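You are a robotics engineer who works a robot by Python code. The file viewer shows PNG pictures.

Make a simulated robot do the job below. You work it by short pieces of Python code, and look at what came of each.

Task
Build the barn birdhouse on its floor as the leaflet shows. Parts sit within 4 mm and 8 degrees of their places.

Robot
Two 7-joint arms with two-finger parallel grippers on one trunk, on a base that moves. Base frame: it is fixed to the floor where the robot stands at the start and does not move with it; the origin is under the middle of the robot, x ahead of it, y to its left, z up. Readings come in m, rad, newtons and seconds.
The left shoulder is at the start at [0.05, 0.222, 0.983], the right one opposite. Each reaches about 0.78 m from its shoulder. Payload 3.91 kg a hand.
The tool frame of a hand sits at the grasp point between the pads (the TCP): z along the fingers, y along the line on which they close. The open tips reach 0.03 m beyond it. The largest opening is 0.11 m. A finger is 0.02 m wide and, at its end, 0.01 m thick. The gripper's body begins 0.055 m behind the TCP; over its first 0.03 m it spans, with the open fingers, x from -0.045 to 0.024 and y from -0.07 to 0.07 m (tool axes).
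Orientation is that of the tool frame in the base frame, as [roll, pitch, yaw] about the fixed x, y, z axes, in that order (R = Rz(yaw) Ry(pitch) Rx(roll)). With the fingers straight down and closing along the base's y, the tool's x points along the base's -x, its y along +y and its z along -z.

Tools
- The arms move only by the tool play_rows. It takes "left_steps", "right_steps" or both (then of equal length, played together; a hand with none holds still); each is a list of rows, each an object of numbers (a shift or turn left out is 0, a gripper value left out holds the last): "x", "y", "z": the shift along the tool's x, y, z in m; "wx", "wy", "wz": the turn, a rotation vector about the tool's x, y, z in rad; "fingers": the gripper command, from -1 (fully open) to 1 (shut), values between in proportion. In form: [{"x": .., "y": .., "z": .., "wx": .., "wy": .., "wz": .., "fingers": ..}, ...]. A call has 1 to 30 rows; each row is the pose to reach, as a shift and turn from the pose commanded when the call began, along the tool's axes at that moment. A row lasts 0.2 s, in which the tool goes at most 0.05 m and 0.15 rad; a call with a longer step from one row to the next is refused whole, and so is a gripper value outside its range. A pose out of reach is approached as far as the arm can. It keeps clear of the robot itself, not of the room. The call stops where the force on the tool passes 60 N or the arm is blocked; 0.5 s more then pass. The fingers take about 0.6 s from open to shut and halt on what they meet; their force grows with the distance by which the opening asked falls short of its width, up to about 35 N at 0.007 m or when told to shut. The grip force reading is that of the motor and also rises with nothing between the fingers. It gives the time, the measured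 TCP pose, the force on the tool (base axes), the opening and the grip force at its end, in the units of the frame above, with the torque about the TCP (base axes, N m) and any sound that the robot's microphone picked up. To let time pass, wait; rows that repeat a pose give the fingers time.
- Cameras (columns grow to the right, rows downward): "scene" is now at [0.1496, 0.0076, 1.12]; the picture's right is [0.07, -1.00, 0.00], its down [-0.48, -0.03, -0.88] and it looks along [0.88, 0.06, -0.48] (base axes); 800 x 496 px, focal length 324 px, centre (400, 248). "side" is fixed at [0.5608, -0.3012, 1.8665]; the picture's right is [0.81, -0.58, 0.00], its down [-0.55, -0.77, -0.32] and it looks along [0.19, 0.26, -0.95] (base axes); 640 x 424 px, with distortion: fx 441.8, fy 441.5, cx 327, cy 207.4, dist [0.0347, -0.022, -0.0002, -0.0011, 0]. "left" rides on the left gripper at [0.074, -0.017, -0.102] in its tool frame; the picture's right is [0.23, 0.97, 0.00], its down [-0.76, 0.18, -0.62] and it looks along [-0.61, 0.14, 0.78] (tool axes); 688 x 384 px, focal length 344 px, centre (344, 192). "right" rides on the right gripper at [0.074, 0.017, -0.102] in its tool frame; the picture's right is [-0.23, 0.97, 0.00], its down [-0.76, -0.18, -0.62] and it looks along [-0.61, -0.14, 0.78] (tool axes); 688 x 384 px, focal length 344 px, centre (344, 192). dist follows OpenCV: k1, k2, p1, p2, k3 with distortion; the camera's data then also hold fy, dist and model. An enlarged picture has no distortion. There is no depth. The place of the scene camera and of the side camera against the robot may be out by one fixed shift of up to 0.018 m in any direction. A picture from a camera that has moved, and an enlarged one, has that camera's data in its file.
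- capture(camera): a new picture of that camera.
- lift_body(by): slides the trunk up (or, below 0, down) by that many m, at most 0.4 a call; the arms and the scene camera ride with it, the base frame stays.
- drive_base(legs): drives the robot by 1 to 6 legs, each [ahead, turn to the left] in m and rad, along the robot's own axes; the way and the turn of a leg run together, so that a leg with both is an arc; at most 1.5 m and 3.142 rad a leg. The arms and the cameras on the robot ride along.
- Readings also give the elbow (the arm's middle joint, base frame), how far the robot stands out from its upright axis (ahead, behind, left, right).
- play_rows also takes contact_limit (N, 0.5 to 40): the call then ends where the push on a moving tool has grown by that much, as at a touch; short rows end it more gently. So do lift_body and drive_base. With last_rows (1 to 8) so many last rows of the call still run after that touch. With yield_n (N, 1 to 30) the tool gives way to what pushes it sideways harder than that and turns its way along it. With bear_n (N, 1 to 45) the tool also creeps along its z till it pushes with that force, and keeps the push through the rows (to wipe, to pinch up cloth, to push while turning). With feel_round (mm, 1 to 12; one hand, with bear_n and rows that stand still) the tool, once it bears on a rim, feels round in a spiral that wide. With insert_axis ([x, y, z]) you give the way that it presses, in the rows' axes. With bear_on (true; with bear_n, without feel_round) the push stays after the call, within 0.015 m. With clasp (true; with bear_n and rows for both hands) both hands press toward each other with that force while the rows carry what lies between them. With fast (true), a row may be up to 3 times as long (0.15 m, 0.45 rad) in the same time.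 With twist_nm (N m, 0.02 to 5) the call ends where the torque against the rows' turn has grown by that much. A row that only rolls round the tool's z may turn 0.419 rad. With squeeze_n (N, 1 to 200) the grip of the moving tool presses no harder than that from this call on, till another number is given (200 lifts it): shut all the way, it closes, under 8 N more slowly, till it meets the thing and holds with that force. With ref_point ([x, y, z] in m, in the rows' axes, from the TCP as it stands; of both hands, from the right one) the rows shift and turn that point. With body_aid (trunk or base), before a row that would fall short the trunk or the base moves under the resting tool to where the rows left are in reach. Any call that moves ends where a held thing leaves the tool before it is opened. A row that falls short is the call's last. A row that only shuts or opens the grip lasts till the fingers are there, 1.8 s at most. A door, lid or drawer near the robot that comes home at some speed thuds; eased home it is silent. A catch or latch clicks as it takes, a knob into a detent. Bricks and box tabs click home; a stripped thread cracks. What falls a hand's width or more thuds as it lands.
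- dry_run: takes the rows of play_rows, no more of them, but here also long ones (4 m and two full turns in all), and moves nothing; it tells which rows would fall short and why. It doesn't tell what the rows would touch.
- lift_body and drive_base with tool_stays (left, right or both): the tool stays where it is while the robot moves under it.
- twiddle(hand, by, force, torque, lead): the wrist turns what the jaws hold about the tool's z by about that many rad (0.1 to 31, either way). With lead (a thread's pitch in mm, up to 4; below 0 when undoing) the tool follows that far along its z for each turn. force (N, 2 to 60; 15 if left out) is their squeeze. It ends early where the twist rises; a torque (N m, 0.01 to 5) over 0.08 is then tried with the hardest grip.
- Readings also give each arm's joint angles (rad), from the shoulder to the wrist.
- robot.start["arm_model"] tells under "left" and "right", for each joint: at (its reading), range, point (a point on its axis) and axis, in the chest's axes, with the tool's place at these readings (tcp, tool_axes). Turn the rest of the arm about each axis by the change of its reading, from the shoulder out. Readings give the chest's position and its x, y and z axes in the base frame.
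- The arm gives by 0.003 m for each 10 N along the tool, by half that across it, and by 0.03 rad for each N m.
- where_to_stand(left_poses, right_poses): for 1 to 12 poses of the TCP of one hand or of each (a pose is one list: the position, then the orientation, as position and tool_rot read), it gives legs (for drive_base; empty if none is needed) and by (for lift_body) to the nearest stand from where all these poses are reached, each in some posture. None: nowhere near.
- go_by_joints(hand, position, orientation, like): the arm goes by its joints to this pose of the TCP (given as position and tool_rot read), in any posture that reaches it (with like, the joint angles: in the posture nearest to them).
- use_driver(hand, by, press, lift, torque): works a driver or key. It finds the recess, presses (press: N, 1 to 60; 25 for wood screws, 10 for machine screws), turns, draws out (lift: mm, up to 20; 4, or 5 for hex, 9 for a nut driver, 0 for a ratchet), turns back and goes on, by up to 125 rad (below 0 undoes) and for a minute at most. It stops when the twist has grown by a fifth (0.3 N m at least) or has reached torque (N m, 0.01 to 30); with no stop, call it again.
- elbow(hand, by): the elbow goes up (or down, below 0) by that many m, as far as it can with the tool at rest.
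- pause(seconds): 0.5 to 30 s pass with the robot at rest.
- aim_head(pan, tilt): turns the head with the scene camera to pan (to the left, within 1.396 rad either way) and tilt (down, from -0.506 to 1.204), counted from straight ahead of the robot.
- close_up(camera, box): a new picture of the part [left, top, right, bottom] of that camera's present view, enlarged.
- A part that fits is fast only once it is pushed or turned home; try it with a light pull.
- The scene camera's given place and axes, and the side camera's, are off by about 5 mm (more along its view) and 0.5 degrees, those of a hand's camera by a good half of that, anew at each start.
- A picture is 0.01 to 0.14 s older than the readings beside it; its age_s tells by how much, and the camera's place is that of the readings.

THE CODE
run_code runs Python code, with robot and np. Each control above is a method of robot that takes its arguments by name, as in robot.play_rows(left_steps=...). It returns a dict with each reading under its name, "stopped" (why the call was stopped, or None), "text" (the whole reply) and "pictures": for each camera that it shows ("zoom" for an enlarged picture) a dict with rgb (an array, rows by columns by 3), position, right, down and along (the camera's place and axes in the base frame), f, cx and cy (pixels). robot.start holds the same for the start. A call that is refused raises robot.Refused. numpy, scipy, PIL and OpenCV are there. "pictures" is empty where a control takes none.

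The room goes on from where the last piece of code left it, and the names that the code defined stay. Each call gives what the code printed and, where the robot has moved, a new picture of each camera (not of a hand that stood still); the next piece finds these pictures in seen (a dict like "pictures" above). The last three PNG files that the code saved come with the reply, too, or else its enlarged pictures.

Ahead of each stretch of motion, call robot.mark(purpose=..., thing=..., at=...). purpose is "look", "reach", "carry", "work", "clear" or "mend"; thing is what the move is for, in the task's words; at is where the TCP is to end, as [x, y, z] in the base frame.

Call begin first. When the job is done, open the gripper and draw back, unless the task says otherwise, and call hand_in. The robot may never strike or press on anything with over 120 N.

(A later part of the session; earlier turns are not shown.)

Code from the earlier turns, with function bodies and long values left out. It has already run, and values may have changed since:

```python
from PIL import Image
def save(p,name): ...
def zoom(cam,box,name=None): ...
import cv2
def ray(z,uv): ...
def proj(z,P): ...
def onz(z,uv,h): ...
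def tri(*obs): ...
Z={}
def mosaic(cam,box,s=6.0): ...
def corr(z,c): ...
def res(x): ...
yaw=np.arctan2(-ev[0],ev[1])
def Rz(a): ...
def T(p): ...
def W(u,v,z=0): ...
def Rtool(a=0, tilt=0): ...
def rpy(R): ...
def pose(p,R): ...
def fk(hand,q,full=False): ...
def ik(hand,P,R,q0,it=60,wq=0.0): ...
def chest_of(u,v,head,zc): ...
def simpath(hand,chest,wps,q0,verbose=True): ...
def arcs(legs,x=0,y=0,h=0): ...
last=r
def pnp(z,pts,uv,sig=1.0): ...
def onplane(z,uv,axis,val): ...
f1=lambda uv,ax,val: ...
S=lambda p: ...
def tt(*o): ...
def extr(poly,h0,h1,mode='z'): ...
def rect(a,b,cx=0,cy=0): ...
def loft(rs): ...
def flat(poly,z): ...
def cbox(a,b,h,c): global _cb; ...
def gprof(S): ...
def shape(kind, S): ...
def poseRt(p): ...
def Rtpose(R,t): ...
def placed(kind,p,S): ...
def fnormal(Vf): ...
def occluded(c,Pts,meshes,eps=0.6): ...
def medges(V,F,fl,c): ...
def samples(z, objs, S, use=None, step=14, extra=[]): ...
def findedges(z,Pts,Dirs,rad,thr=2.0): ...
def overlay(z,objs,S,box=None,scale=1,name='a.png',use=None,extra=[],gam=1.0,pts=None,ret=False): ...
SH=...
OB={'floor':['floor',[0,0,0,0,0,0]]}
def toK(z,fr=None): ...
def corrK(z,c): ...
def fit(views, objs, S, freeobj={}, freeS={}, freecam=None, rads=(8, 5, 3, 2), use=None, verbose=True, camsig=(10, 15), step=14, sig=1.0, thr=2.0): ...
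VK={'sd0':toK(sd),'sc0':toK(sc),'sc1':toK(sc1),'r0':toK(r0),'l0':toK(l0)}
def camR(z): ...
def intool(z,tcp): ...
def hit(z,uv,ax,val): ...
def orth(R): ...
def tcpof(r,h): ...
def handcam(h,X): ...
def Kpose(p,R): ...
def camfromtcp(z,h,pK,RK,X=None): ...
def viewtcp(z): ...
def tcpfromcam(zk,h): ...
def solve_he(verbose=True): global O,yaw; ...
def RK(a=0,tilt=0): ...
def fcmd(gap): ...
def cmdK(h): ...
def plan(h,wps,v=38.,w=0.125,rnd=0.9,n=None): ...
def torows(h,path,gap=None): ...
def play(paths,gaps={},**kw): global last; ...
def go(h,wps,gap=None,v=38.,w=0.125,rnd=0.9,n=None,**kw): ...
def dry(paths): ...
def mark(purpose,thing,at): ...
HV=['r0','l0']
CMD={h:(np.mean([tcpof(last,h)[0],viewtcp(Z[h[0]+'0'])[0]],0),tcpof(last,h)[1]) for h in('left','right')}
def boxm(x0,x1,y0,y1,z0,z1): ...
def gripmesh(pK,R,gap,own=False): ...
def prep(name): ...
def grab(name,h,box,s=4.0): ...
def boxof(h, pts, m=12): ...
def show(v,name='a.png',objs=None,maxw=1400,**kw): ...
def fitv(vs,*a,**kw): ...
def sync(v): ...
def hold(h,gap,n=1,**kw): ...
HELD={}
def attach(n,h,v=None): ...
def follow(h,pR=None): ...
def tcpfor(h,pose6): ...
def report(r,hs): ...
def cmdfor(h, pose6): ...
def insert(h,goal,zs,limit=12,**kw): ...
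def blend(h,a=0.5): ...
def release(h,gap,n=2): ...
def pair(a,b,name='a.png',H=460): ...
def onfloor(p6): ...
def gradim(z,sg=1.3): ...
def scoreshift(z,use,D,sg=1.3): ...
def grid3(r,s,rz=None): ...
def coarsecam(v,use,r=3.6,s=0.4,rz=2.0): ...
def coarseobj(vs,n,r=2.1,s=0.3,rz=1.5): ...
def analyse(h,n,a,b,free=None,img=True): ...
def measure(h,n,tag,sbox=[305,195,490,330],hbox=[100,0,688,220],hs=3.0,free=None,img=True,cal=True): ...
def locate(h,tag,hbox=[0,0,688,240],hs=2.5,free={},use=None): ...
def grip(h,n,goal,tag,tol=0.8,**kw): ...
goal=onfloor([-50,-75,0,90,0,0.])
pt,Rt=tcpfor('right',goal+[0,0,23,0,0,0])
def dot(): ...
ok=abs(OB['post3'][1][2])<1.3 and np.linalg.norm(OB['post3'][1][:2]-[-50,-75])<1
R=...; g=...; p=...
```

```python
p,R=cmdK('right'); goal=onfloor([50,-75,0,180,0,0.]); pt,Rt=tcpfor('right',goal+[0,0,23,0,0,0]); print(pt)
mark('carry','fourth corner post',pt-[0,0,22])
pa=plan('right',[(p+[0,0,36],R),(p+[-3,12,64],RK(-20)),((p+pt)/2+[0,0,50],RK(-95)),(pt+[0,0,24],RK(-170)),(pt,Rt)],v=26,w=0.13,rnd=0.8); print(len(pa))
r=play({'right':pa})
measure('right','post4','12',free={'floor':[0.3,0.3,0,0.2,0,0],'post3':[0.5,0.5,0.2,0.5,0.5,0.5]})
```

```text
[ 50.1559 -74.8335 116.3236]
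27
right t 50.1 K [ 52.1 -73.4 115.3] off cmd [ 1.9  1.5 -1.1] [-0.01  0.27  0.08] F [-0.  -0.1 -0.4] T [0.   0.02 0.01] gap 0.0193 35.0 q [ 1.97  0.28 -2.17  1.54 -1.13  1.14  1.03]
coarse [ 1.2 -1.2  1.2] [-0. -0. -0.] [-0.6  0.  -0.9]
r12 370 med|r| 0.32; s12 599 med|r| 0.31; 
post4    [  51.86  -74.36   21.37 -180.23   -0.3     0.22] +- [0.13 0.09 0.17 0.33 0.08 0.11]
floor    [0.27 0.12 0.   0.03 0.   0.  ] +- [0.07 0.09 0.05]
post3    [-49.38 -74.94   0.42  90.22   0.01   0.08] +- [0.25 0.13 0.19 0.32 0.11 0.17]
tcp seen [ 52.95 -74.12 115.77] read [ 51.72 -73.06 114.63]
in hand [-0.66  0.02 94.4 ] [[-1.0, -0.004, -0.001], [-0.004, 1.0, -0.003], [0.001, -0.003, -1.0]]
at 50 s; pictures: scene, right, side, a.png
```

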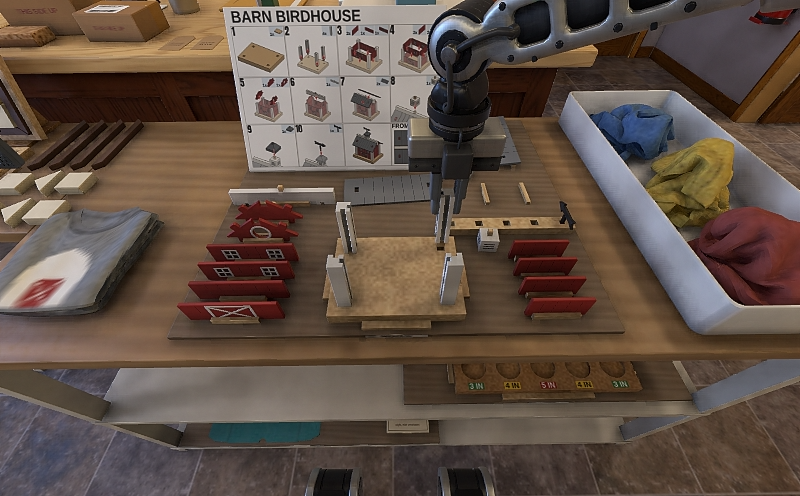

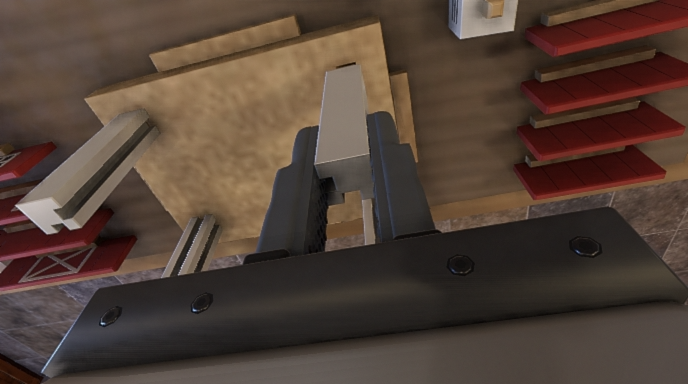

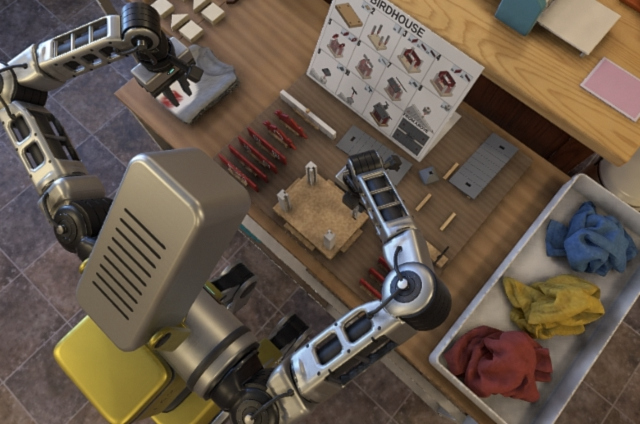

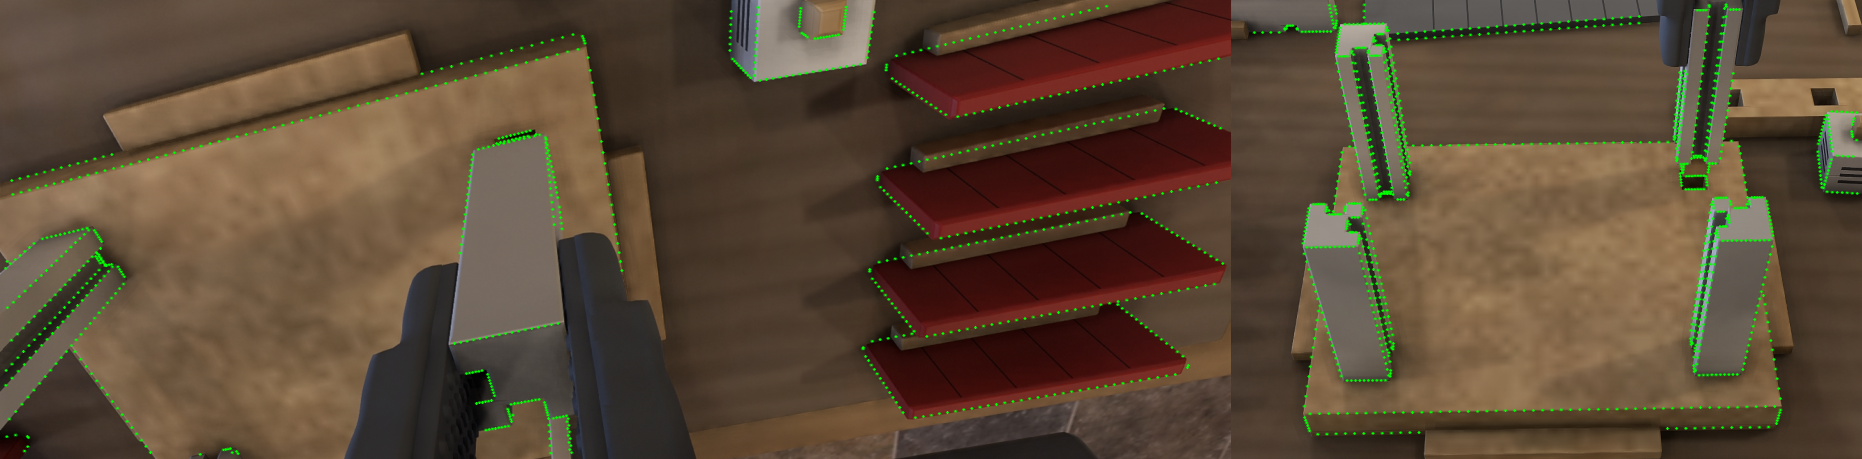

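```python
r=insert('right',onfloor([50,-75,0,180,0,0]),[18.5,16,12,8,4,1,-1.5,-4])
measure('right','post4','13',free={'floor':[0.3,0.3,0,0.2,0,0]},img=False); dot()
solve_he()
```

```text
right t 52.0 K [ 50.1 -74.   95.1] off cmd [1.9 1.9 4.1] [ 0.04 -0.09 -0.12] F [-1.1 -1.3  9.7] T [-0.08  0.2   0.  ] gap 0.0193 34.9 q [ 1.94  0.28 -2.19  1.55 -1.16  1.09  1.05]
part [ 50.13 -73.55   0.66 179.84   0.1   -0.45]
coarse [ 1.6 -1.2  0.4] [-0. -0. -0.] [0. 0. 0.]
r13 338 med|r| 0.32; s13 607 med|r| 0.33; 
post4    [ 50.42 -74.75   0.61 179.75   0.11  -0.15] +- [0.13 0.09 0.15 0.32 0.08 0.11]
floor    [0.31 0.11 0.   0.01 0.   0.  ] +- [0.08 0.08 0.06]
tcp seen [ 50.78 -75.17  94.83] read [ 49.32 -73.91  94.44]
in hand [-0.84 -0.   94.22] [[-1.0, -0.005, 0.002], [-0.005, 1.0, -0.003], [-0.002, -0.003, -1.0]]
O [ 0.7577 -0.0054  0.768 ] yaw 12.184819030260941 +- [0.2618 0.2438 1.0805 1.3962]
HE {'right': array([ 1.2274, -0.8565, -1.241 , -0.0539, -1.9747,  3.1916]), 'left': array([-5.037 , -1.2284,  0.694 ,  1.3729,  0.2351, -0.9095])} finger [ 9.6672 29.0515] [0.2381 0.257  1.0758 0.4564 0.9673 1.1708 0.328  0.3074 0.9971 1.4635 1.5781 1.5702 0.1885 0.9202]
r6 seen-read [-0.43 -0.42 -0.39] [-0.07 -0.   -0.1 ]
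r7 seen-read [ 1.   -0.65  0.14] [ 0.02  0.   -0.08]
r8 seen-read [ 0.43  0.03 -0.15] [-0.02 -0.06 -0.02]
r9 seen-read [0.67 0.74 0.28] [ 0.04  0.16 -0.03]
r10 seen-read [-0.87 -0.37  0.88] [ 0.01  0.08 -0.06]
r11 seen-read [-0.3  -0.78  0.04] [-0.03 -0.02  0.04]
r12 seen-read [ 0.26 -0.02  0.84] [ 0.02  0.07 -0.02]
r13 seen-read [ 0.5  -0.23  0.09] [-0.01  0.    0.02]
at 52 s; pictures: scene, right, side, a.png
```

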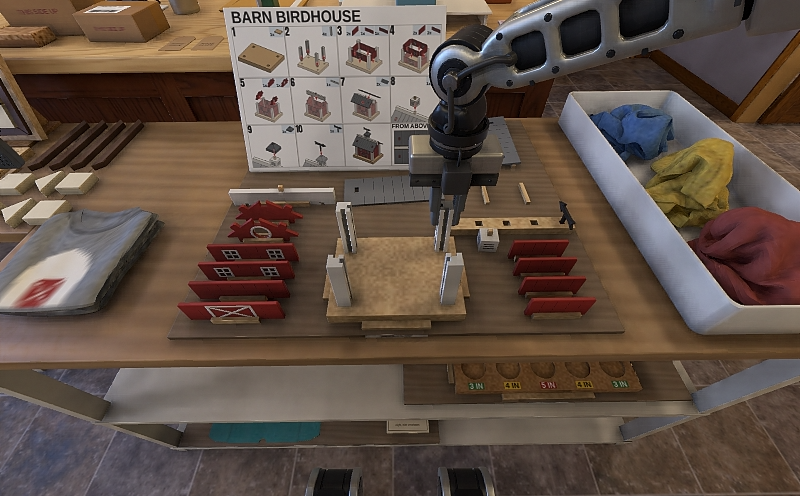

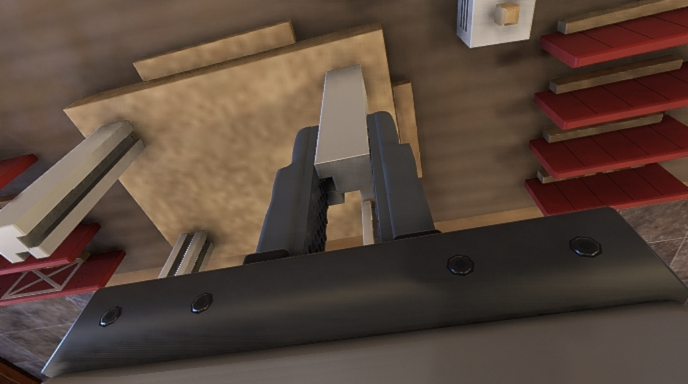

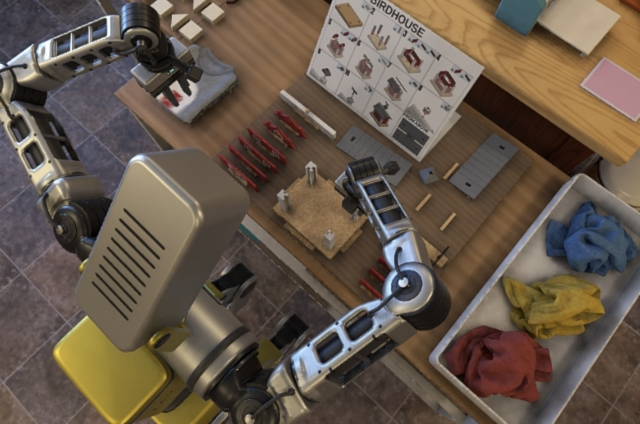

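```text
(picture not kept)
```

```python
def syncp(h,v):
    p,R=tcpfromcam(VK[v],h); CMD[h]=(W(*p),Rz(yaw)@R)
def release(h,gap,n=2,v=None):
    p,R=Kpose(*tcpof(last,h)); pc,Rc=cmdK(h); z=Rc[:,2]
    r=play({h:[(pc+z*((p-pc)@z)*0.8,Rc)]*n},{h:gap}); HELD.pop(h,None)
    if v:
        ps,Rs=tcpfromcam(VK[v],h); pc,Rc=cmdK(h); d=ps-pc; d-=z*(d@z); CMD[h]=(W(*(pc+0.7*d)),Rz(yaw)@orth(0.7*Rs+0.3*Rc))
    return r
mark('clear','fourth corner post',(50,-75,150))
r=release('right',34,v='r13')
p,R=cmdK('right'); g=np.r_[OB['short1'][1][:2],31.]
mark('reach','short wall board',g)
pa=plan('right',[(p+[0,0,52],R),(p+[-20,-70,52],RK(-150)),(g+[0,0,60],RK(-90)),(g+[0,0,25],None),(g,None)],v=30,rnd=0.8)
r=play({'right':pa},{'right':[34]*4+[21]*(len(pa)-4)})
r=grip('right','short1',g,'14')
```

```text
right t 52.6 K [ 48.9 -75.1  93.2] off cmd [ 0.6  1.8 -0.6] [-0.07  0.03 -0.12] F [ 1.2  0.7 -0.4] T [-0.03 -0.03  0.  ] gap 0.0342 0.0 q [ 1.94  0.28 -2.19  1.56 -1.17  1.09  1.05]
right t 56.8 K [ -63.8 -235.    31.5] off cmd [1.1 0.2 0.5] [-0.17 -0.09  0.03] F [-0.1  0.  -0.2] T [0.01 0.03 0.02] gap 0.0214 0.1 q [ 1.74  0.99 -2.14  2.12 -1.71  1.16 -0.45]
r14 119 med|r| 0.32; 
coarse [-0.4  0.  -0.8] tcp seen [ -64.34 -234.74   30.53] read [ -63.89 -235.16   31.32] rot err [-0.16 -0.02  0.01]
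right t 57.4 K [ -63.8 -235.    31.4] off cmd [1.1 0.2 0.4] [-0.17 -0.09  0.03] F [0.1 0.6 0.3] T [-0.01 -0.02  0.  ] gap 0.0046 35.1 q [ 1.74  0.99 -2.14  2.12 -1.71  1.16 -0.45]
in hand [-0.32 -0.58 51.21]
at 57 s; pictures: scene, right, side, a.png
```

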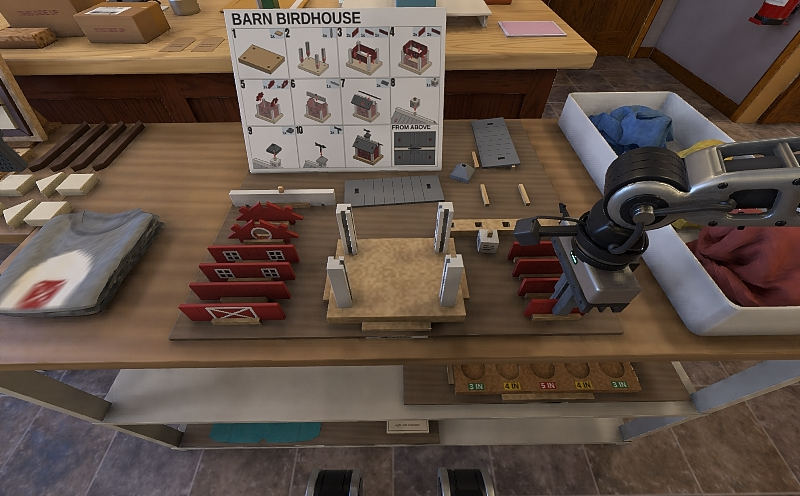

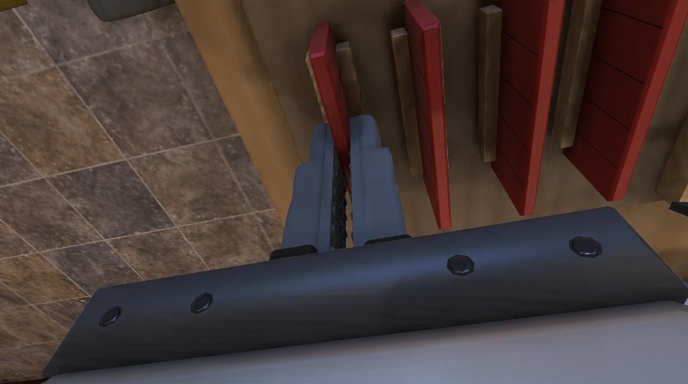

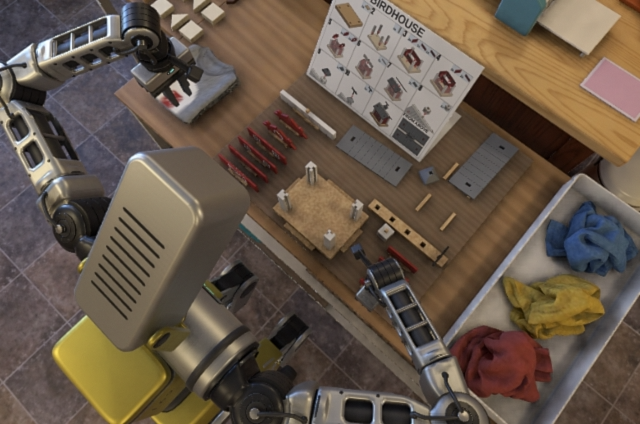

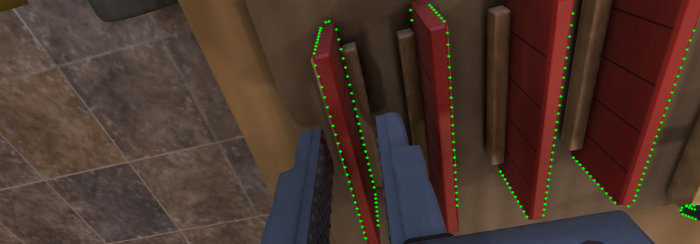

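```python
def center(h):
    n,Rh,th=HELD[h]; th=th.copy(); th[1]=0; M=np.round(Rh); 
    # the pads square the part up about the tool's x and z; only its turn about y stays
    rv=cv2.Rodrigues(orth(Rh@M.T))[0].ravel(); rv[[0,2]]=0; HELD[h]=(n,cv2.Rodrigues(rv)[0]@M,th)
def groovegoal(a,b,z,yw):
    # middle between the tops of two posts
    t=[poseRt(OB[k][1])[0]@[0,0,95]+OB[k][1][:3] for k in(a,b)]; d=t[0]-t[1]; y_=np.degrees(np.arctan2(d[1],d[0]))-90
    y_=yw+((y_-yw+90)%180-90); m=(t[0]+t[1])/2; print('posts apart',np.round(np.linalg.norm(d),2),'goal',np.round(m[:2],2),round(y_,2)); return np.array([m[0],m[1],z,y_,0,0])
center('right')
p,R=cmdK('right'); goal=np.array([0,75,0,-90,0,0.]); pt,Rt=tcpfor('right',goal+[0,0,102,0,0,0]); print(pt)
mark('carry','short wall board',pt-[0,0,102])
pa=plan('right',[(p+[0,0,62],R),((-45,-170,pt[2]+18),RK(-115)),(pt+[0,-15,18],RK(-178)),(pt,Rt)],v=30,w=0.13,rnd=0.8); print(len(pa))
r=play({'right':pa})
PF={k:[0.3,0.3,0.1,0.3,0.3,0.3] for k in['post1','post2','post3','post4']}
measure('right','short1','15',sbox=[305,170,490,330],free=PF)
```

```text
[  0.4015  75.     153.2092]
16
right t 61.0 K [  0.6  75.4 152.6] off cmd [ 0.2  0.4 -0.6] [0.09 0.08 0.19] F [0.5 0.3 0.2] T [-0.01  0.03  0.  ] gap 0.0046 35.0 q [ 1.92 -0.05 -1.92  1.38 -1.14  1.3   1.31]
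coarse [-0.8  0.4  0.8] [-0. -0. -0.] [ 0.3  0.3 -0.3]
r15 381 med|r| 0.40; s15 663 med|r| 0.17; 
short1   [ -0.21  76.17 101.31 -90.13  -0.05   0.05] +- [0.28 0.16 0.5  0.16 0.18 0.49]
post1    [-49.59  75.03   0.54  -0.03   0.01   0.02] +- [0.16 0.12 0.1  0.24 0.1  0.14]
post2    [ 49.88  74.88   0.63 -89.95  -0.03   0.17] +- [0.2  0.13 0.1  0.24 0.1  0.15]
post3    [-49.35 -74.93   0.47  90.17   0.03   0.06] +- [0.14 0.12 0.09 0.21 0.08 0.09]
post4    [ 50.46 -74.71   0.62 179.73   0.     0.06] +- [0.21 0.12 0.1  0.25 0.1  0.16]
tcp seen [ -0.32  75.77 153.05] read [  0.33  75.62 151.84]
in hand [ 0.27 -0.28 51.74] [[-0.004, 1.0, -0.002], [1.0, 0.004, -0.003], [-0.003, -0.002, -1.0]]
at 61 s; pictures: scene, right, side, a.png
```

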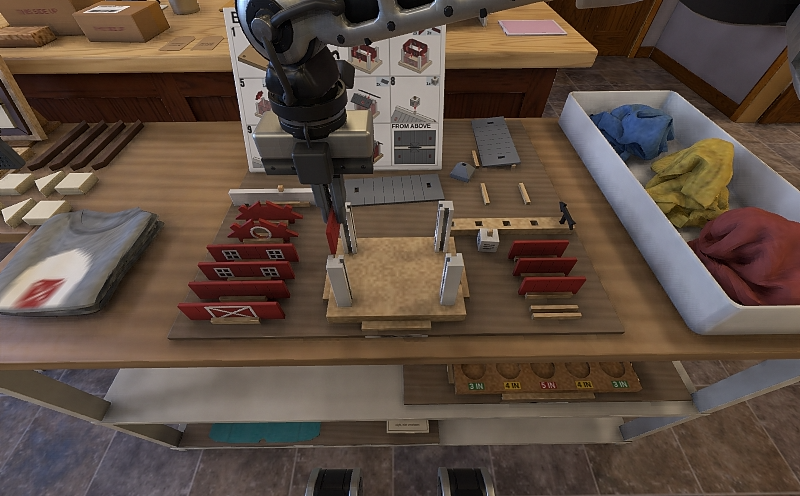

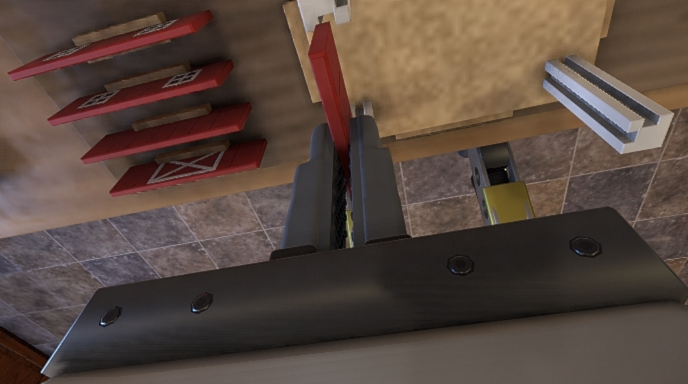

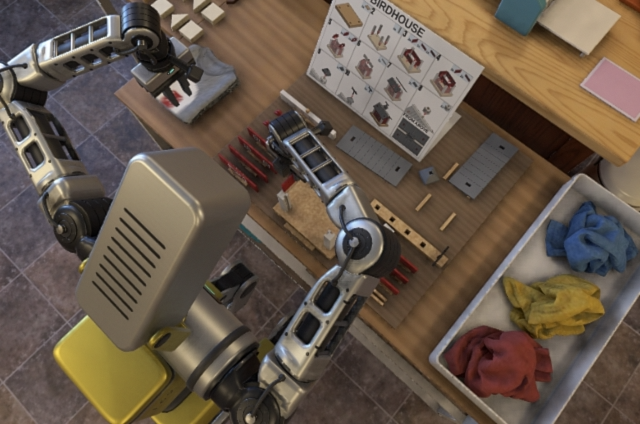

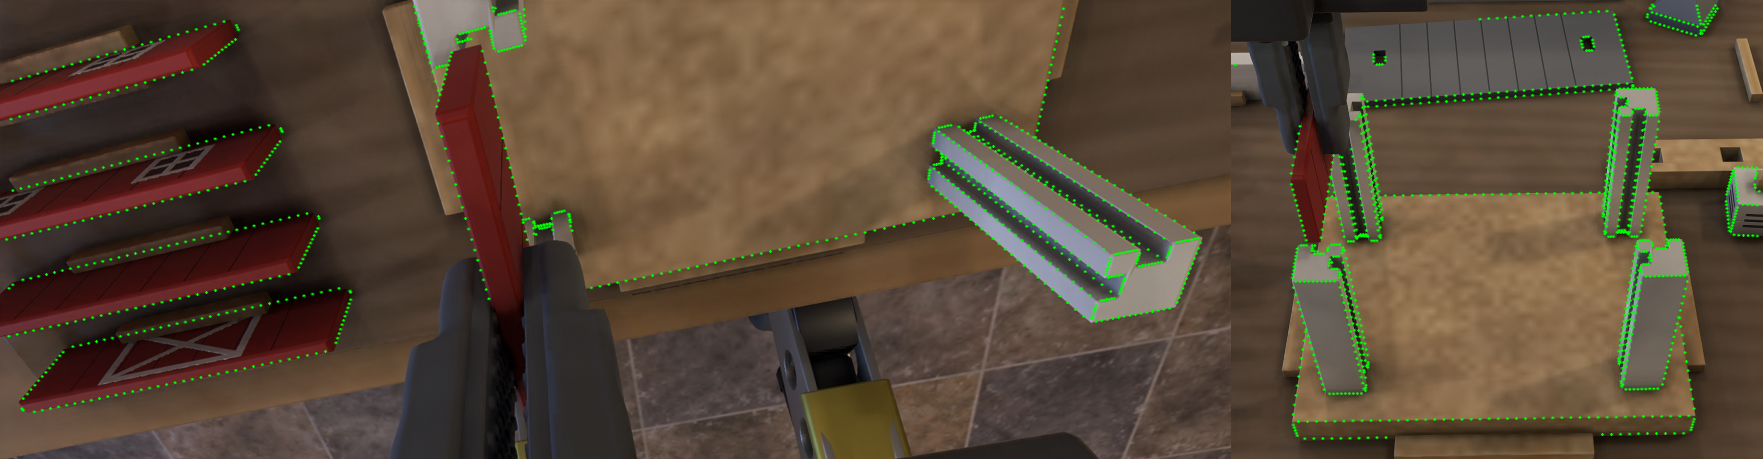

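```python
V,F=cbox(5.5,90,42,0.8); print(len(F),[len(f) for f in F])
c0=V.mean(0); print([round(float(fnormal(V[f])@(V[f].mean(0)-c0)),1) for f in F])
a=zoom('right',[280,0,395,64]); b=zoom('scene',[310,225,370,275])
Image.fromarray(np.concatenate([a['rgb'],b['rgb'][56:440]],1)).save('a.png')
```

```text
26 [4, 4, 4, 4, 4, 3, 3, 3, 3, 4, 4, 4, 4, 4, 4, 4, 4, 3, 3, 3, 3, 4, 4, 4, 4, 4]
[2.7, 33.2, 16.2, 16.2, 33.2, 38.8, 38.8, 38.8, 38.8, 45.0, 46.1, 46.1, 21.0, 21.0, 46.1, 46.1, 45.0, 38.8, 38.8, 38.8, 38.8, 33.2, 16.2, 16.2, 33.2, 2.7]
at 61 s; pictures: a.png
```

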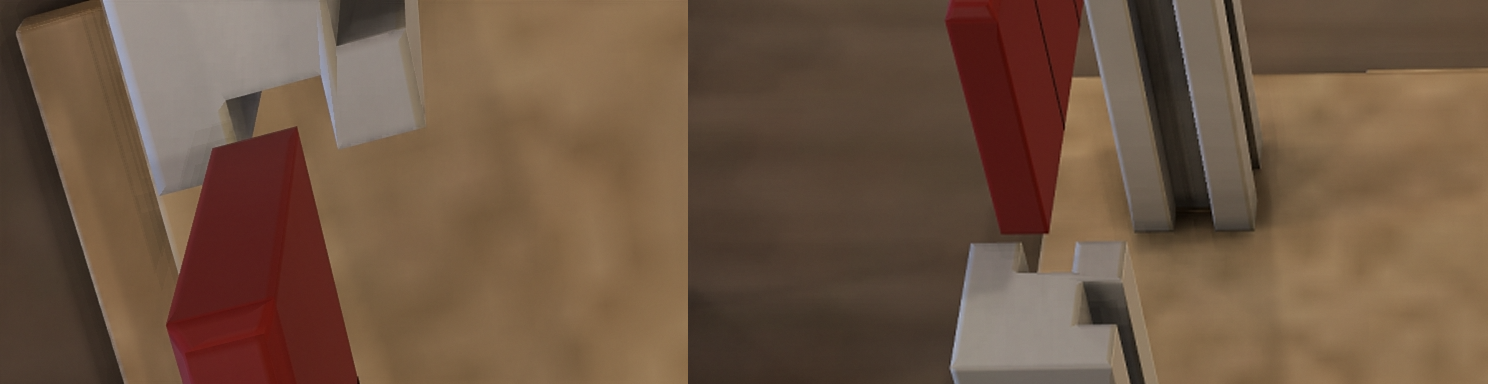

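```python
src=open('model.py').read()
src=src.replace("if kind=='long': return [cbox(S['bt'],S['ll'],S['bh'],S['bc'])+(1,)]","if kind in('long','short'):\n        t=S['bt'];L=S[kind[0]+'l'];h=S['bh'];c=S['bc']; return [loft([(t-2*c,L-2*c,0),(t,L,c),(t,L,h-c),(t-2*c,L-2*c,h)])+(1,)]")
src=src.replace("    ok[ok]&=~occluded(c,Pts[ok],[m for ms in M.values() for m in ms]+extra)\n",
"""    def shr(m):
        V,F,fl=m
        if fl!=1: return m
        d=V-V.mean(0); return V-0.25*d/np.linalg.norm(d,axis=1)[:,None]-0.03*(V-V.mean(0))*0,F,fl
    own=np.array([a[0]+str(a[1]) if M[a[0]][a[1]][2]==1 else '' for a in ids])
    ok[ok]&=~occluded(c,Pts[ok],[m for ms in M.values() for m in ms if m[2]!=1]+extra)
    for n,ms in M.items():
        for mi,m in enumerate(ms):
            if m[2]==1:
                sel=ok&(own!=n+str(mi))
                if sel.any(): ok[sel]&=~occluded(c,Pts[sel],[m])
""")
open('model.py','w').write(src); exec(src)
SH['bc']=1.0
bs=['long1','long2','long3','long4','short2','short3','short4']
fitv(['sc1','r0','l0','sd0','sc0','r6','r7','r9','r10','r12','r13'],{n:[0.5,0.5,0.2,0.3,0.1,0.1] for n in bs},{k:0.5 for k in['bt','ll','sl','bh','bc']},freecam=[],rads=(4,3,2),use=bs)
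analyse('right','short1','r15','s15',free=PF,img=False)
Image.fromarray(np.concatenate([show('r15',box=(520,0,900,400),ret=True,scale=1.5),show('s15',box=(60,180,300,480),ret=True,scale=2)],1)).save('a.png')
```

```text
sc1 272 med|r| 0.27; r0 163 med|r| 0.14; l0 172 med|r| 0.19; sd0 172 med|r| 0.34; sc0 163 med|r| 0.16; r6 59 med|r| 0.49; r7 55 med|r| 0.31; r9 64 med|r| 0.37; r10 38 med|r| 0.32; r12 112 med|r| 0.51; r13 96 med|r| 0.31; 
long1    [-64.77 235.03 -20.89   0.09   0.1    0.  ] +- [0.1  0.12 0.14 0.08 0.09 0.09]
long2    [-28.83 234.98 -20.81   0.05   0.07   0.02] +- [0.07 0.11 0.12 0.06 0.09 0.09]
long3    [  7.23 235.01 -20.86   0.05   0.08  -0.12] +- [0.07 0.09 0.12 0.06 0.08 0.08]
long4    [ 43.29 235.05 -20.95   0.     0.04  -0.19] +- [0.06 0.09 0.12 0.06 0.08 0.08]
short2   [ -28.98 -235.01  -20.46   -0.05   -0.08   -0.05] +- [0.07 0.08 0.1  0.08 0.09 0.09]
short3   [   7.07 -235.02  -20.57   -0.03   -0.05   -0.06] +- [0.07 0.08 0.11 0.09 0.09 0.09]
short4   [  43.14 -235.06  -20.7     0.     -0.11   -0.12] +- [0.08 0.09 0.12 0.11 0.09 0.09]
{'bt': (5.84, 0.07), 'll': (138.93, 0.11), 'sl': (89.09, 0.1), 'bh': (43.04, 0.15), 'bc': (1.68, 0.12)}
coarse [-0.8  0.4  0.8] [-0. -0. -0.] [-0.3 -0.3  1.2]
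r15 387 med|r| 0.26; s15 665 med|r| 0.16; 
short1   [ -0.66  76.08 101.95 -89.92   0.08   0.32] +- [0.24 0.15 0.39 0.14 0.17 0.47]
post1    [-49.67  74.95   0.56  -0.02  -0.04   0.02] +- [0.16 0.12 0.1  0.24 0.09 0.14]
post2    [ 49.89  74.89   0.64 -89.92  -0.04   0.14] +- [0.2  0.13 0.1  0.24 0.1  0.15]
post3    [-49.31 -74.96   0.5   90.17   0.     0.05] +- [0.14 0.12 0.09 0.21 0.08 0.09]
post4    [ 50.44 -74.71   0.62 179.73  -0.02   0.13] +- [0.2  0.12 0.1  0.25 0.1  0.16]
tcp seen [ -0.39  75.91 152.63] read [  0.33  75.62 151.84]
in hand [-0.06 -0.15 50.68] [[-0.001, 1.0, 0.001], [1.0, 0.001, 0.001], [0.001, 0.001, -1.0]]
at 61 s; pictures: a.png
```

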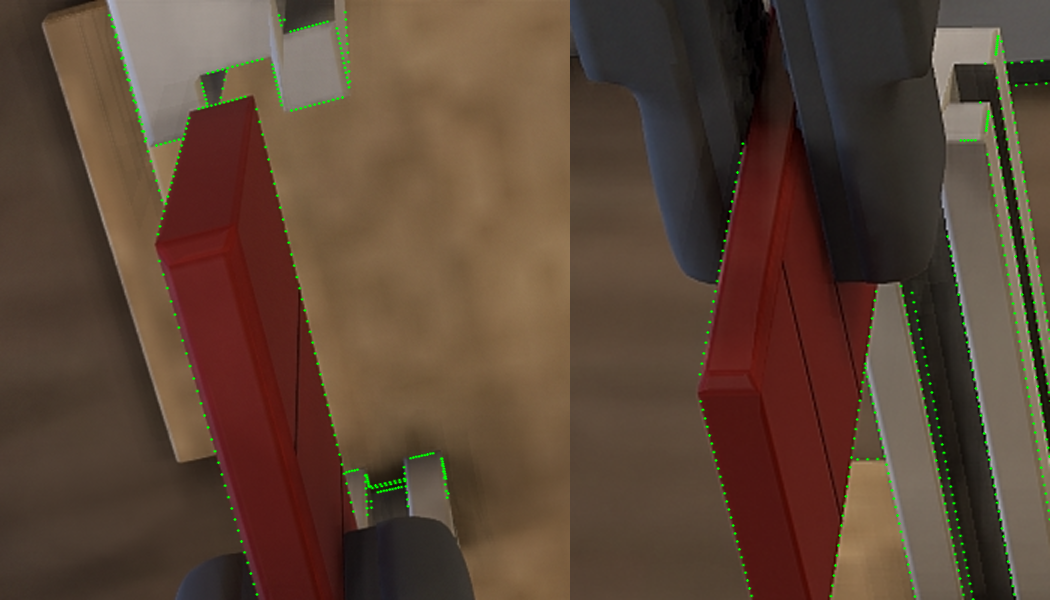

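```python
g=groovegoal('post1','post2',0,-90)
r=insert('right',g,[99.5,97,93,85,70,50,30,12,4,0,-3],limit=10)
```

```text
posts apart 99.74 goal [ 0.24 74.99] -90.03
right t 65.9 K [ 1.5 74.4 51.3] off cmd [0.5 0.4 3. ] [ 0.17  0.12 -0.21] F [-1.  -0.4  3.9] T [-0.    0.24  0.  ] gap 0.0046 34.1 q [ 1.77 -0.1  -2.07  1.36 -1.24  1.12  1.34]
part [  1.57  74.6    0.63 -90.38   0.15  -0.04]
at 66 s; pictures: scene, right, side
```

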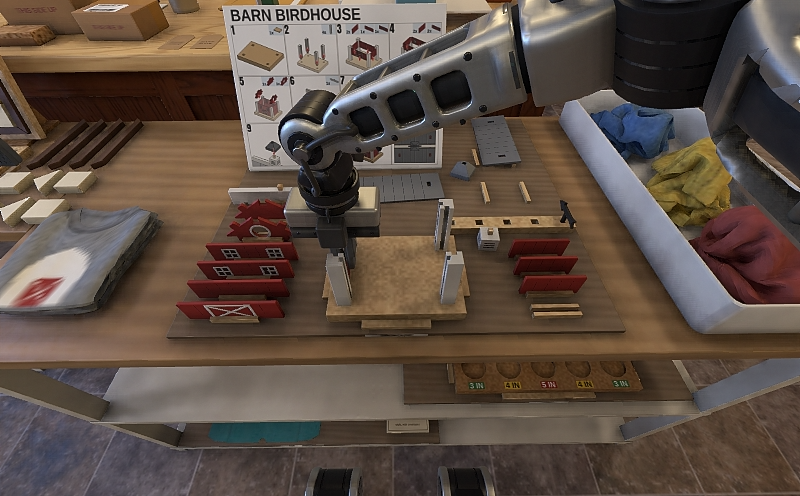

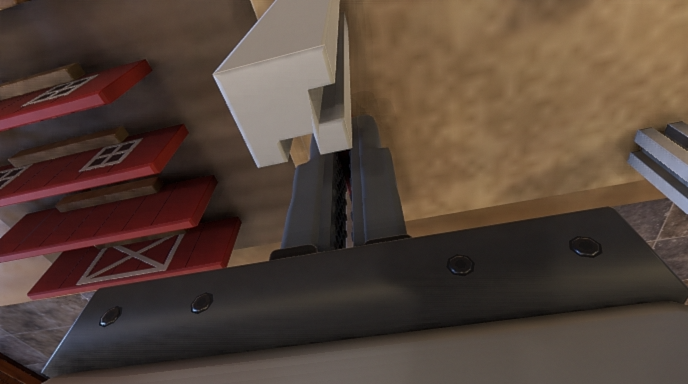

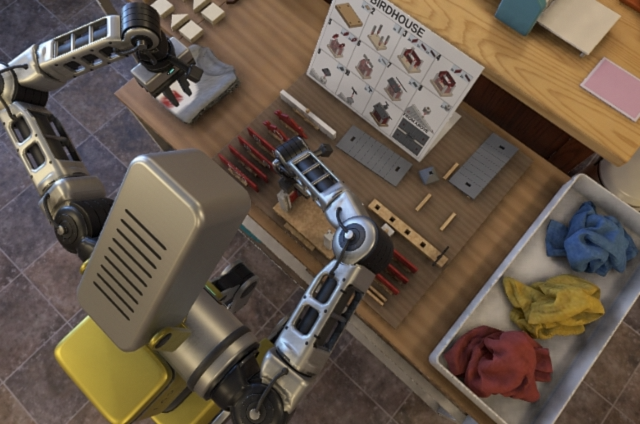

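```python
OB['short1'][1]=g+[0,0,0.3,0,0,0]
for i in range(4):
    OB['rl%db'%i]=['box_6_70_9',np.array([-58.4+36*i,235,-21,0,0,0.])]; OB['rs%db'%i]=['box_6_72_9',np.array([-58.4+36*i,-235,-21,0,0,0.])]
    OB['rl%d'%i][1][0]=-71.4+36*i; OB['rs%d'%i][1][0]=-71.4+36*i
mark('clear','short wall board',(0,75,140))
r=release('right',21)
p,R=cmdK('right'); g=np.r_[OB['short2'][1][:2],31.]
mark('reach','short wall board',g)
pa=plan('right',[([p[0],p[1],148],R),([-15,-130,148],RK(-125)),(g+[0,0,62],RK(-90)),(g+[0,0,25],None),(g,None)],v=34,rnd=0.8)
r=play({'right':pa})
r=grip('right','short2',g,'16'); center('right')
p,R=cmdK('right'); goal=np.array([0.4,-74.8,0,-90,0,0.]); pt,Rt=tcpfor('right',goal+[0,0,102,0,0,0]); print(pt)
mark('carry','short wall board',pt-[0,0,102])
pa=plan('right',[(p+[0,0,62],R),((-20,-190,pt[2]+14),RK(-125)),(pt+[0,-8,18],RK(-178)),(pt,Rt)],v=30,w=0.13,rnd=0.8); print(len(pa))
r=play({'right':pa})
measure('right','short2','17',sbox=[305,170,490,330],free=PF,img=False)
def ends(a,b,n,zs=(100,),name='a.png'):
    ims=[]
    for v in(a,b):
        uv=proj(VK[v],np.concatenate([m[0] for m in placed(OB[n][0],OB[n][1],SH)])); H,Wd=VK[v]['rgb'].shape[:2]
        bx=[int(x) for x in(max(0,uv[:,0].min()-70),max(0,uv[:,1].min()-50),min(Wd,uv[:,0].max()+70),min(H,uv[:,1].max()+60))]
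        s_=min(500/(bx[3]-bx[1]),800/(bx[2]-bx[0])); im=show(v,box=bx,ret=True,scale=s_); ims.append(np.pad(im[:500],((0,max(0,500-len(im))),(0,0),(0,0))))
    Image.fromarray(np.concatenate(ims,1)).save(name)
ends('r17','s17','short2')
```

```text
right t 66.6 K [ 1.2 75.8 50.5] off cmd [ 0.2  1.8 -0.2] [ 0.17  0.23 -0.21] F [ 0.6  0.5 -0.3] T [ 0.03  0.01 -0.04] gap 0.0209 0.1 q [ 1.77 -0.1  -2.07  1.36 -1.24  1.12  1.34]
right t 70.7 K [ -30.9 -233.4   30.2] off cmd [-1.9  1.6 -0.8] [ 0.17  0.03 -0.08] F [-1.3 -0.4 -0.9] T [-0.01 -0.01  0.01] gap 0.0209 0.1 q [ 1.76  0.92 -2.14  1.98 -1.64  1.14 -0.53]
r16 121 med|r| 0.32; 
coarse [0.  0.  0.8] tcp seen [ -30.32 -233.71   30.49] read [ -30.28 -233.46   29.67] rot err [ 0.1   0.01 -0.03]
right t 71.3 K [ -28.7 -236.3   30.6] off cmd [-1.1 -0.  -0.9] [ 0.17 -0.09 -0.08] F [ 0.6  0.2 -0.3] T [-0.   -0.05  0.02] gap 0.0049 34.8 q [ 1.76  0.92 -2.14  1.98 -1.63  1.14 -0.54]
in hand [-0.09  0.01 51.46]
[  0.3281 -74.8    153.4581]
16
right t 74.9 K [  1.5 -76.9 154.6] off cmd [ 1.2 -2.1  1.2] [-0.03 -0.05 -0.1 ] F [ 0.3 -0.5  0. ] T [-0.   -0.02  0.  ] gap 0.0049 35.0 q [ 2.01  0.41 -2.02  1.78 -1.21  1.25  1.21]
coarse [0.  0.  1.2] [ 0.3 -0.  -0. ] [-0.3  0.3  0.3]
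r17 265 med|r| 0.24; s17 665 med|r| 0.15; 
short2   [  1.11 -76.06 103.36 -90.05  -0.15   0.06] +- [0.25 0.14 0.42 0.14 0.18 0.48]
post1    [-49.66  75.13   0.58   0.06  -0.05   0.03] +- [0.14 0.12 0.09 0.23 0.09 0.11]
post2    [ 50.32  74.94   0.63 -89.81   0.02   0.14] +- [0.14 0.12 0.09 0.24 0.1  0.15]
post3    [-49.34 -74.96   0.51  90.19  -0.     0.08] +- [0.17 0.13 0.1  0.24 0.1  0.14]
post4    [ 50.47 -74.7    0.62 179.74  -0.02   0.12] +- [0.2  0.12 0.09 0.24 0.1  0.14]
tcp seen [  1.49 -76.28 154.69] read [  1.2  -76.53 153.4 ]
in hand [-0.57 -0.28 51.33] [[-0.002, 1.0, 0.005], [1.0, 0.002, -0.001], [-0.001, 0.005, -1.0]]
at 75 s; pictures: scene, right, side, a.png
```

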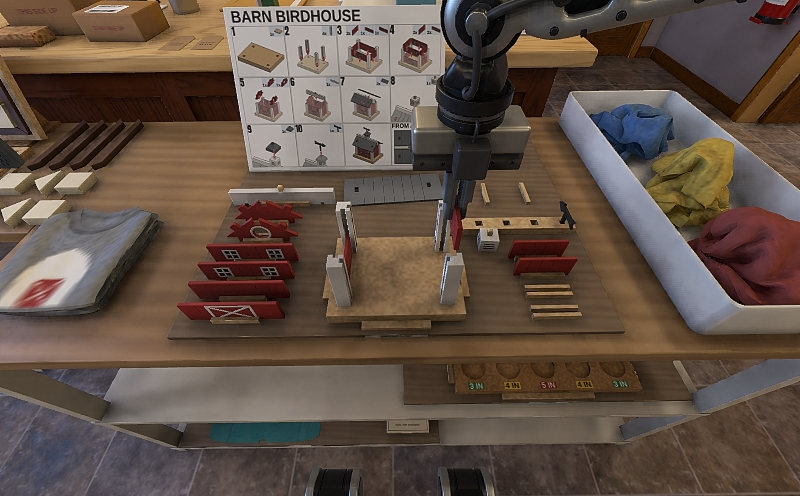

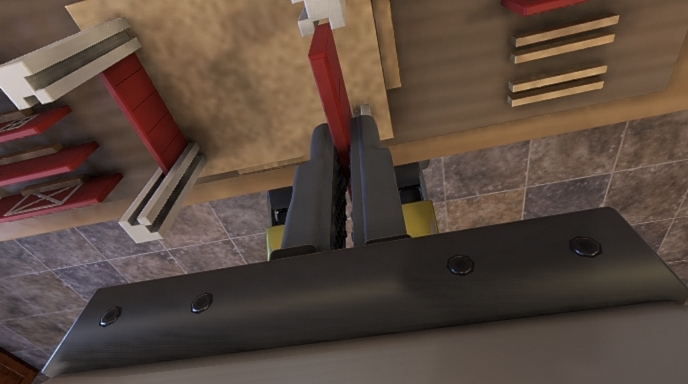

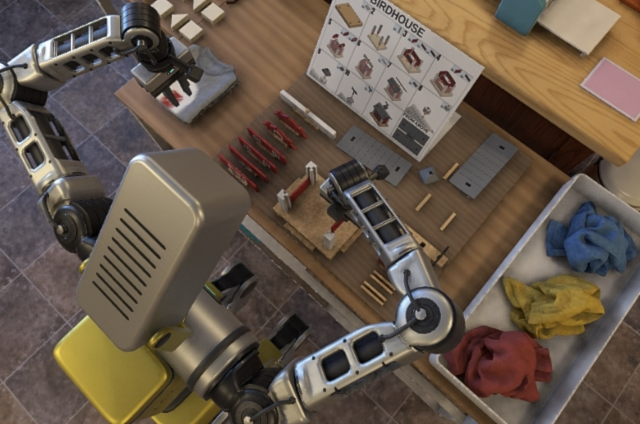

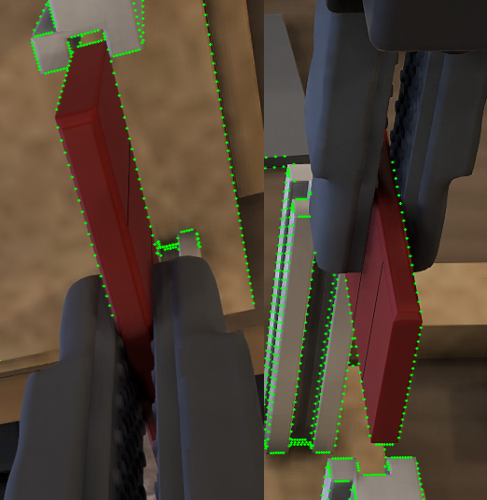

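```python
g=groovegoal('post3','post4',0,-90)
r=insert('right',g,[100,97,93,85,70,50,30,12,4,0,-3],limit=10)
if not r['stopped'] and OB['short2'][1][2]<2:
    OB['short2'][1]=g+[0,0,0.3,0,0,0]
    mark('clear','short wall board',(7,-290,120))
    r=release('right',21)
    p,R=cmdK('right'); g=np.r_[OB['long1'][1][:2],31.]
    mark('reach','door board',g)
    pr=plan('right',[([p[0],p[1],148],R),([3,-160,148],RK(-140)),([7,-290,120],RK(-90))],v=30,rnd=0.8)
    pl=plan('left',[(g+[0,10,90],RK(90)),(g+[0,0,36],None)],v=30,rnd=0.8,n=len(pr))
    r=play({'right':pr,'left':pl},{'left':21})
    p,R=locate('left','18'); show('l18',maxw=900)
```

```text
posts apart 99.87 goal [  0.73 -74.81] -89.83
right t 79.7 K [  1.6 -73.5  50.6] off cmd [1.7 0.2 3.5] [-0.18  0.18 -0.08] F [-0.8 -1.8  7.1] T [-0.04  0.15  0.02] gap 0.0049 34.6 q [ 1.82  0.35 -2.14  1.74 -1.4   1.07  1.27]
part [  1.11 -73.23  -0.72 -90.    -0.11   0.21]
right t 80.3 K [  1.5 -73.2  50.7] off cmd [1.6 0.4 0.8] [-0.18  0.18  0.03] F [-0.6 -0.1 -0.4] T [-0.02  0.01  0.02] gap 0.0206 0.1 q [ 1.82  0.35 -2.14  1.74 -1.4   1.07  1.27]
right t 84.3 K [   7.4 -291.2  120.2] off cmd [ 0.4 -1.2  0.2] [-0.17 -0.03  0.09] F [-0.4 -0.  -0.3] T [ 0.01 -0.05  0.03] gap 0.0206 0.0 q [ 1.94  1.02 -2.08  1.85 -1.44  1.35 -0.82]
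left t 84.3 K [-64.7 234.4  67.2] off cmd [ 0.1 -0.6  0.2] [-0.23 -0.03  0.01] F [ 0.9 -0.5  0.4] T [ 0.03 -0.03  0.02] gap 0.0212 0.1 q [ 1.72  1.07 -1.98  2.16 -1.67  1.3  -0.47]
l18 151 med|r| 0.29; 
coarse [ 0.4 -0.4 -0.8] tcp seen [-64.14 233.21  66.47] read [-64.5  233.9   67.07] rot err [-0.15 -0.07  0.01]
at 84 s; pictures: scene, right, left, side, a.png
```

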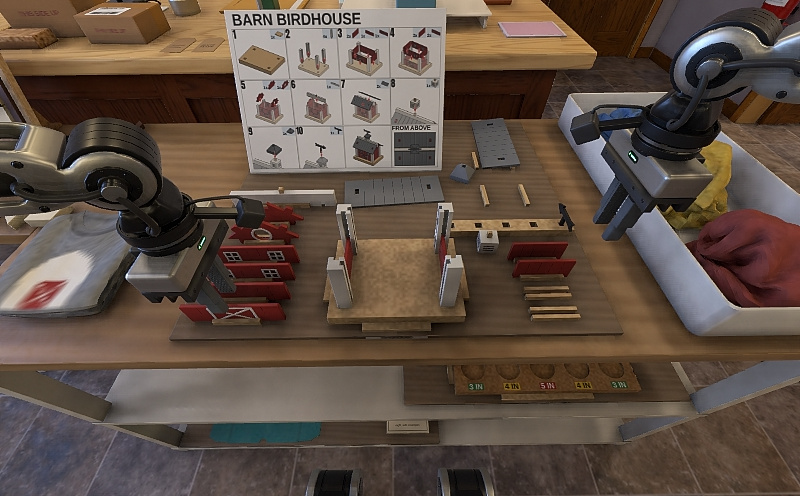

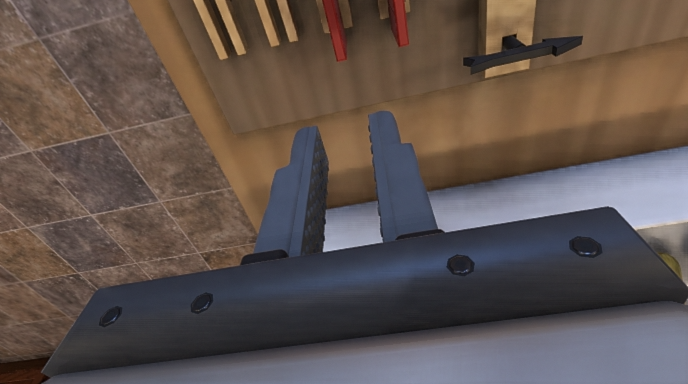

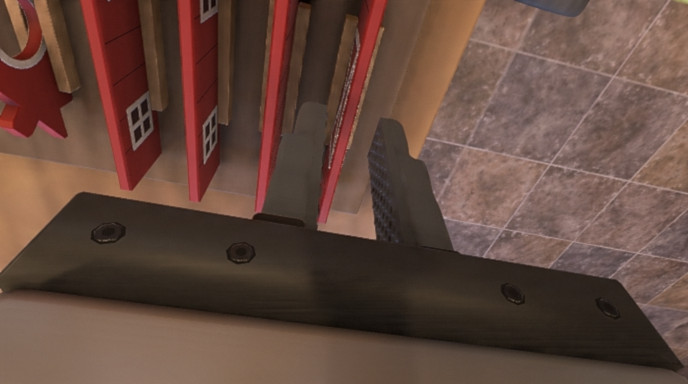

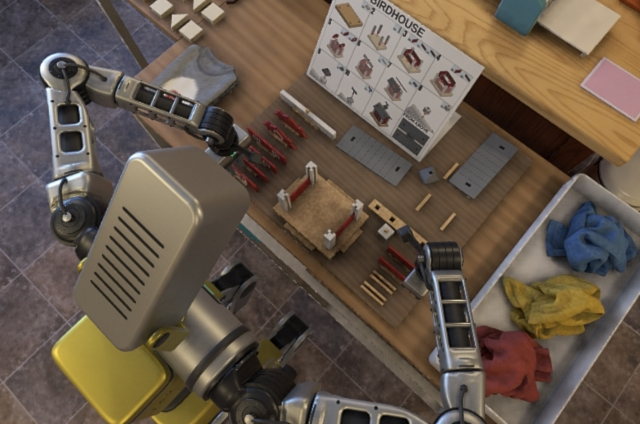

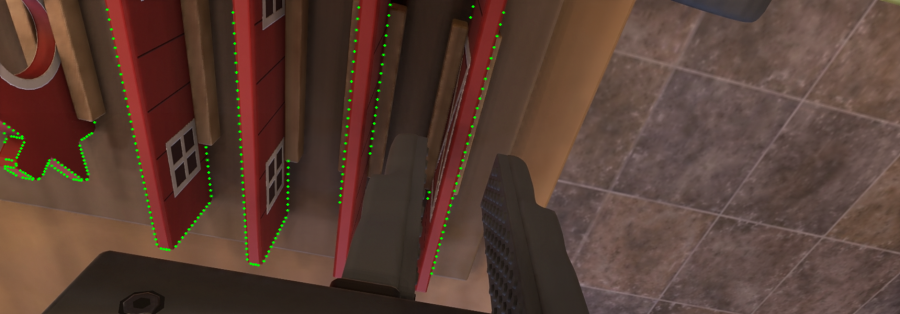

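```python
locate('right','19',hbox=[150,0,640,140],hs=4.0)
syncp('left','l18'); g=np.r_[OB['long1'][1][:2],31.]
r=go('left',[(g+[0,0,18],RK(90)),(g,None)],v=22)
r=grip('left','long1',g,'20'); center('left')
p,R=cmdK('left'); goal=np.array([-49.5,0,0,0,0,0.]); pt,Rt=tcpfor('left',goal+[0,0,102,0,0,0]); print(pt)
mark('carry','door board',pt-[0,0,102])
pa=plan('left',[(p+[0,0,75],R),((-60,195,pt[2]+18),R),(pt+[0,10,18],Rt),(pt,Rt)],v=30,rnd=0.8); print(len(pa))
r=play({'left':pa})
measure('left','long1','21',sbox=[305,170,490,330],hbox=[0,0,600,230],free=PF,img=False); ends('l21','s21','long1')
```

```text
r19 139 med|r| 0.51; 
coarse [-0.4 -0.4 -0.4] tcp seen [   7.05 -291.4   120.27] read [   7.39 -291.1   120.34] rot err [-0.2  -0.05  0.2 ]
left t 85.2 K [-65.3 235.9  31.3] off cmd [-0.5  0.9  0.3] [-0.23 -0.03  0.01] F [1.  0.3 0.5] T [ 0.04  0.01 -0.02] gap 0.0212 0.0 q [ 1.64  1.05 -2.01  2.13 -1.75  1.23 -0.46]
l20 101 med|r| 0.48; 
coarse [-0.4 -1.2  0.4] tcp seen [-65.03 235.06  32.14] read [-64.86 236.1   31.65] rot err [-0.15 -0.05 -0.05]
left t 85.8 K [-65.3 235.8  31.4] off cmd [-0.5  0.8  0.4] [ 0.34 -0.09  0.01] F [-0.1 -0.4  1.3] T [-0.02 -0.04  0.  ] gap 0.0046 35.0 q [ 1.64  1.05 -2.01  2.13 -1.76  1.23 -0.45]
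in hand [-0.11 -0.22 53.03]
[-49.5      0.1242 155.0279]
13
left t 88.9 K [-50.4   2.4 152.4] off cmd [-0.9  2.3 -2.6] [ 0.19 -0.09  0.01] F [-1.1 -0.9 -0.7] T [-0.04  0.01  0.  ] gap 0.0046 34.6 q [ 1.83  0.29 -1.76  1.84 -1.36  1.39 -0.05]
coarse [-0.4 -0.8  0.4] [-0. -0. -0.] [-0.3 -0.3 -0.3]
l21 305 med|r| 0.18; s21 434 med|r| 0.18; 
long1    [-51.13   0.92 100.62  -0.02  -0.34   0.44] +- [0.2  0.19 0.3  0.21 0.26 0.24]
post1    [-49.64  75.15   0.58   0.13  -0.02   0.01] +- [0.18 0.15 0.1  0.25 0.11 0.15]
post2    [ 50.39  74.94   0.63 -89.79  -0.09   0.14] +- [0.15 0.2  0.1  0.24 0.15 0.12]
post3    [-49.22 -74.86   0.51  90.37  -0.02   0.06] +- [0.21 0.15 0.1  0.26 0.11 0.16]
post4    [ 50.56 -74.56   0.63 179.81  -0.08   0.25] +- [0.26 0.19 0.1  0.27 0.15 0.19]
tcp seen [-50.58   1.41 153.81] read [-50.35   2.09 152.94]
in hand [ 0.45  0.51 53.19] [[-0.001, -1.0, -0.005], [-1.0, 0.001, -0.007], [0.007, 0.005, -1.0]]
at 89 s; pictures: scene, left, side, a.png
```

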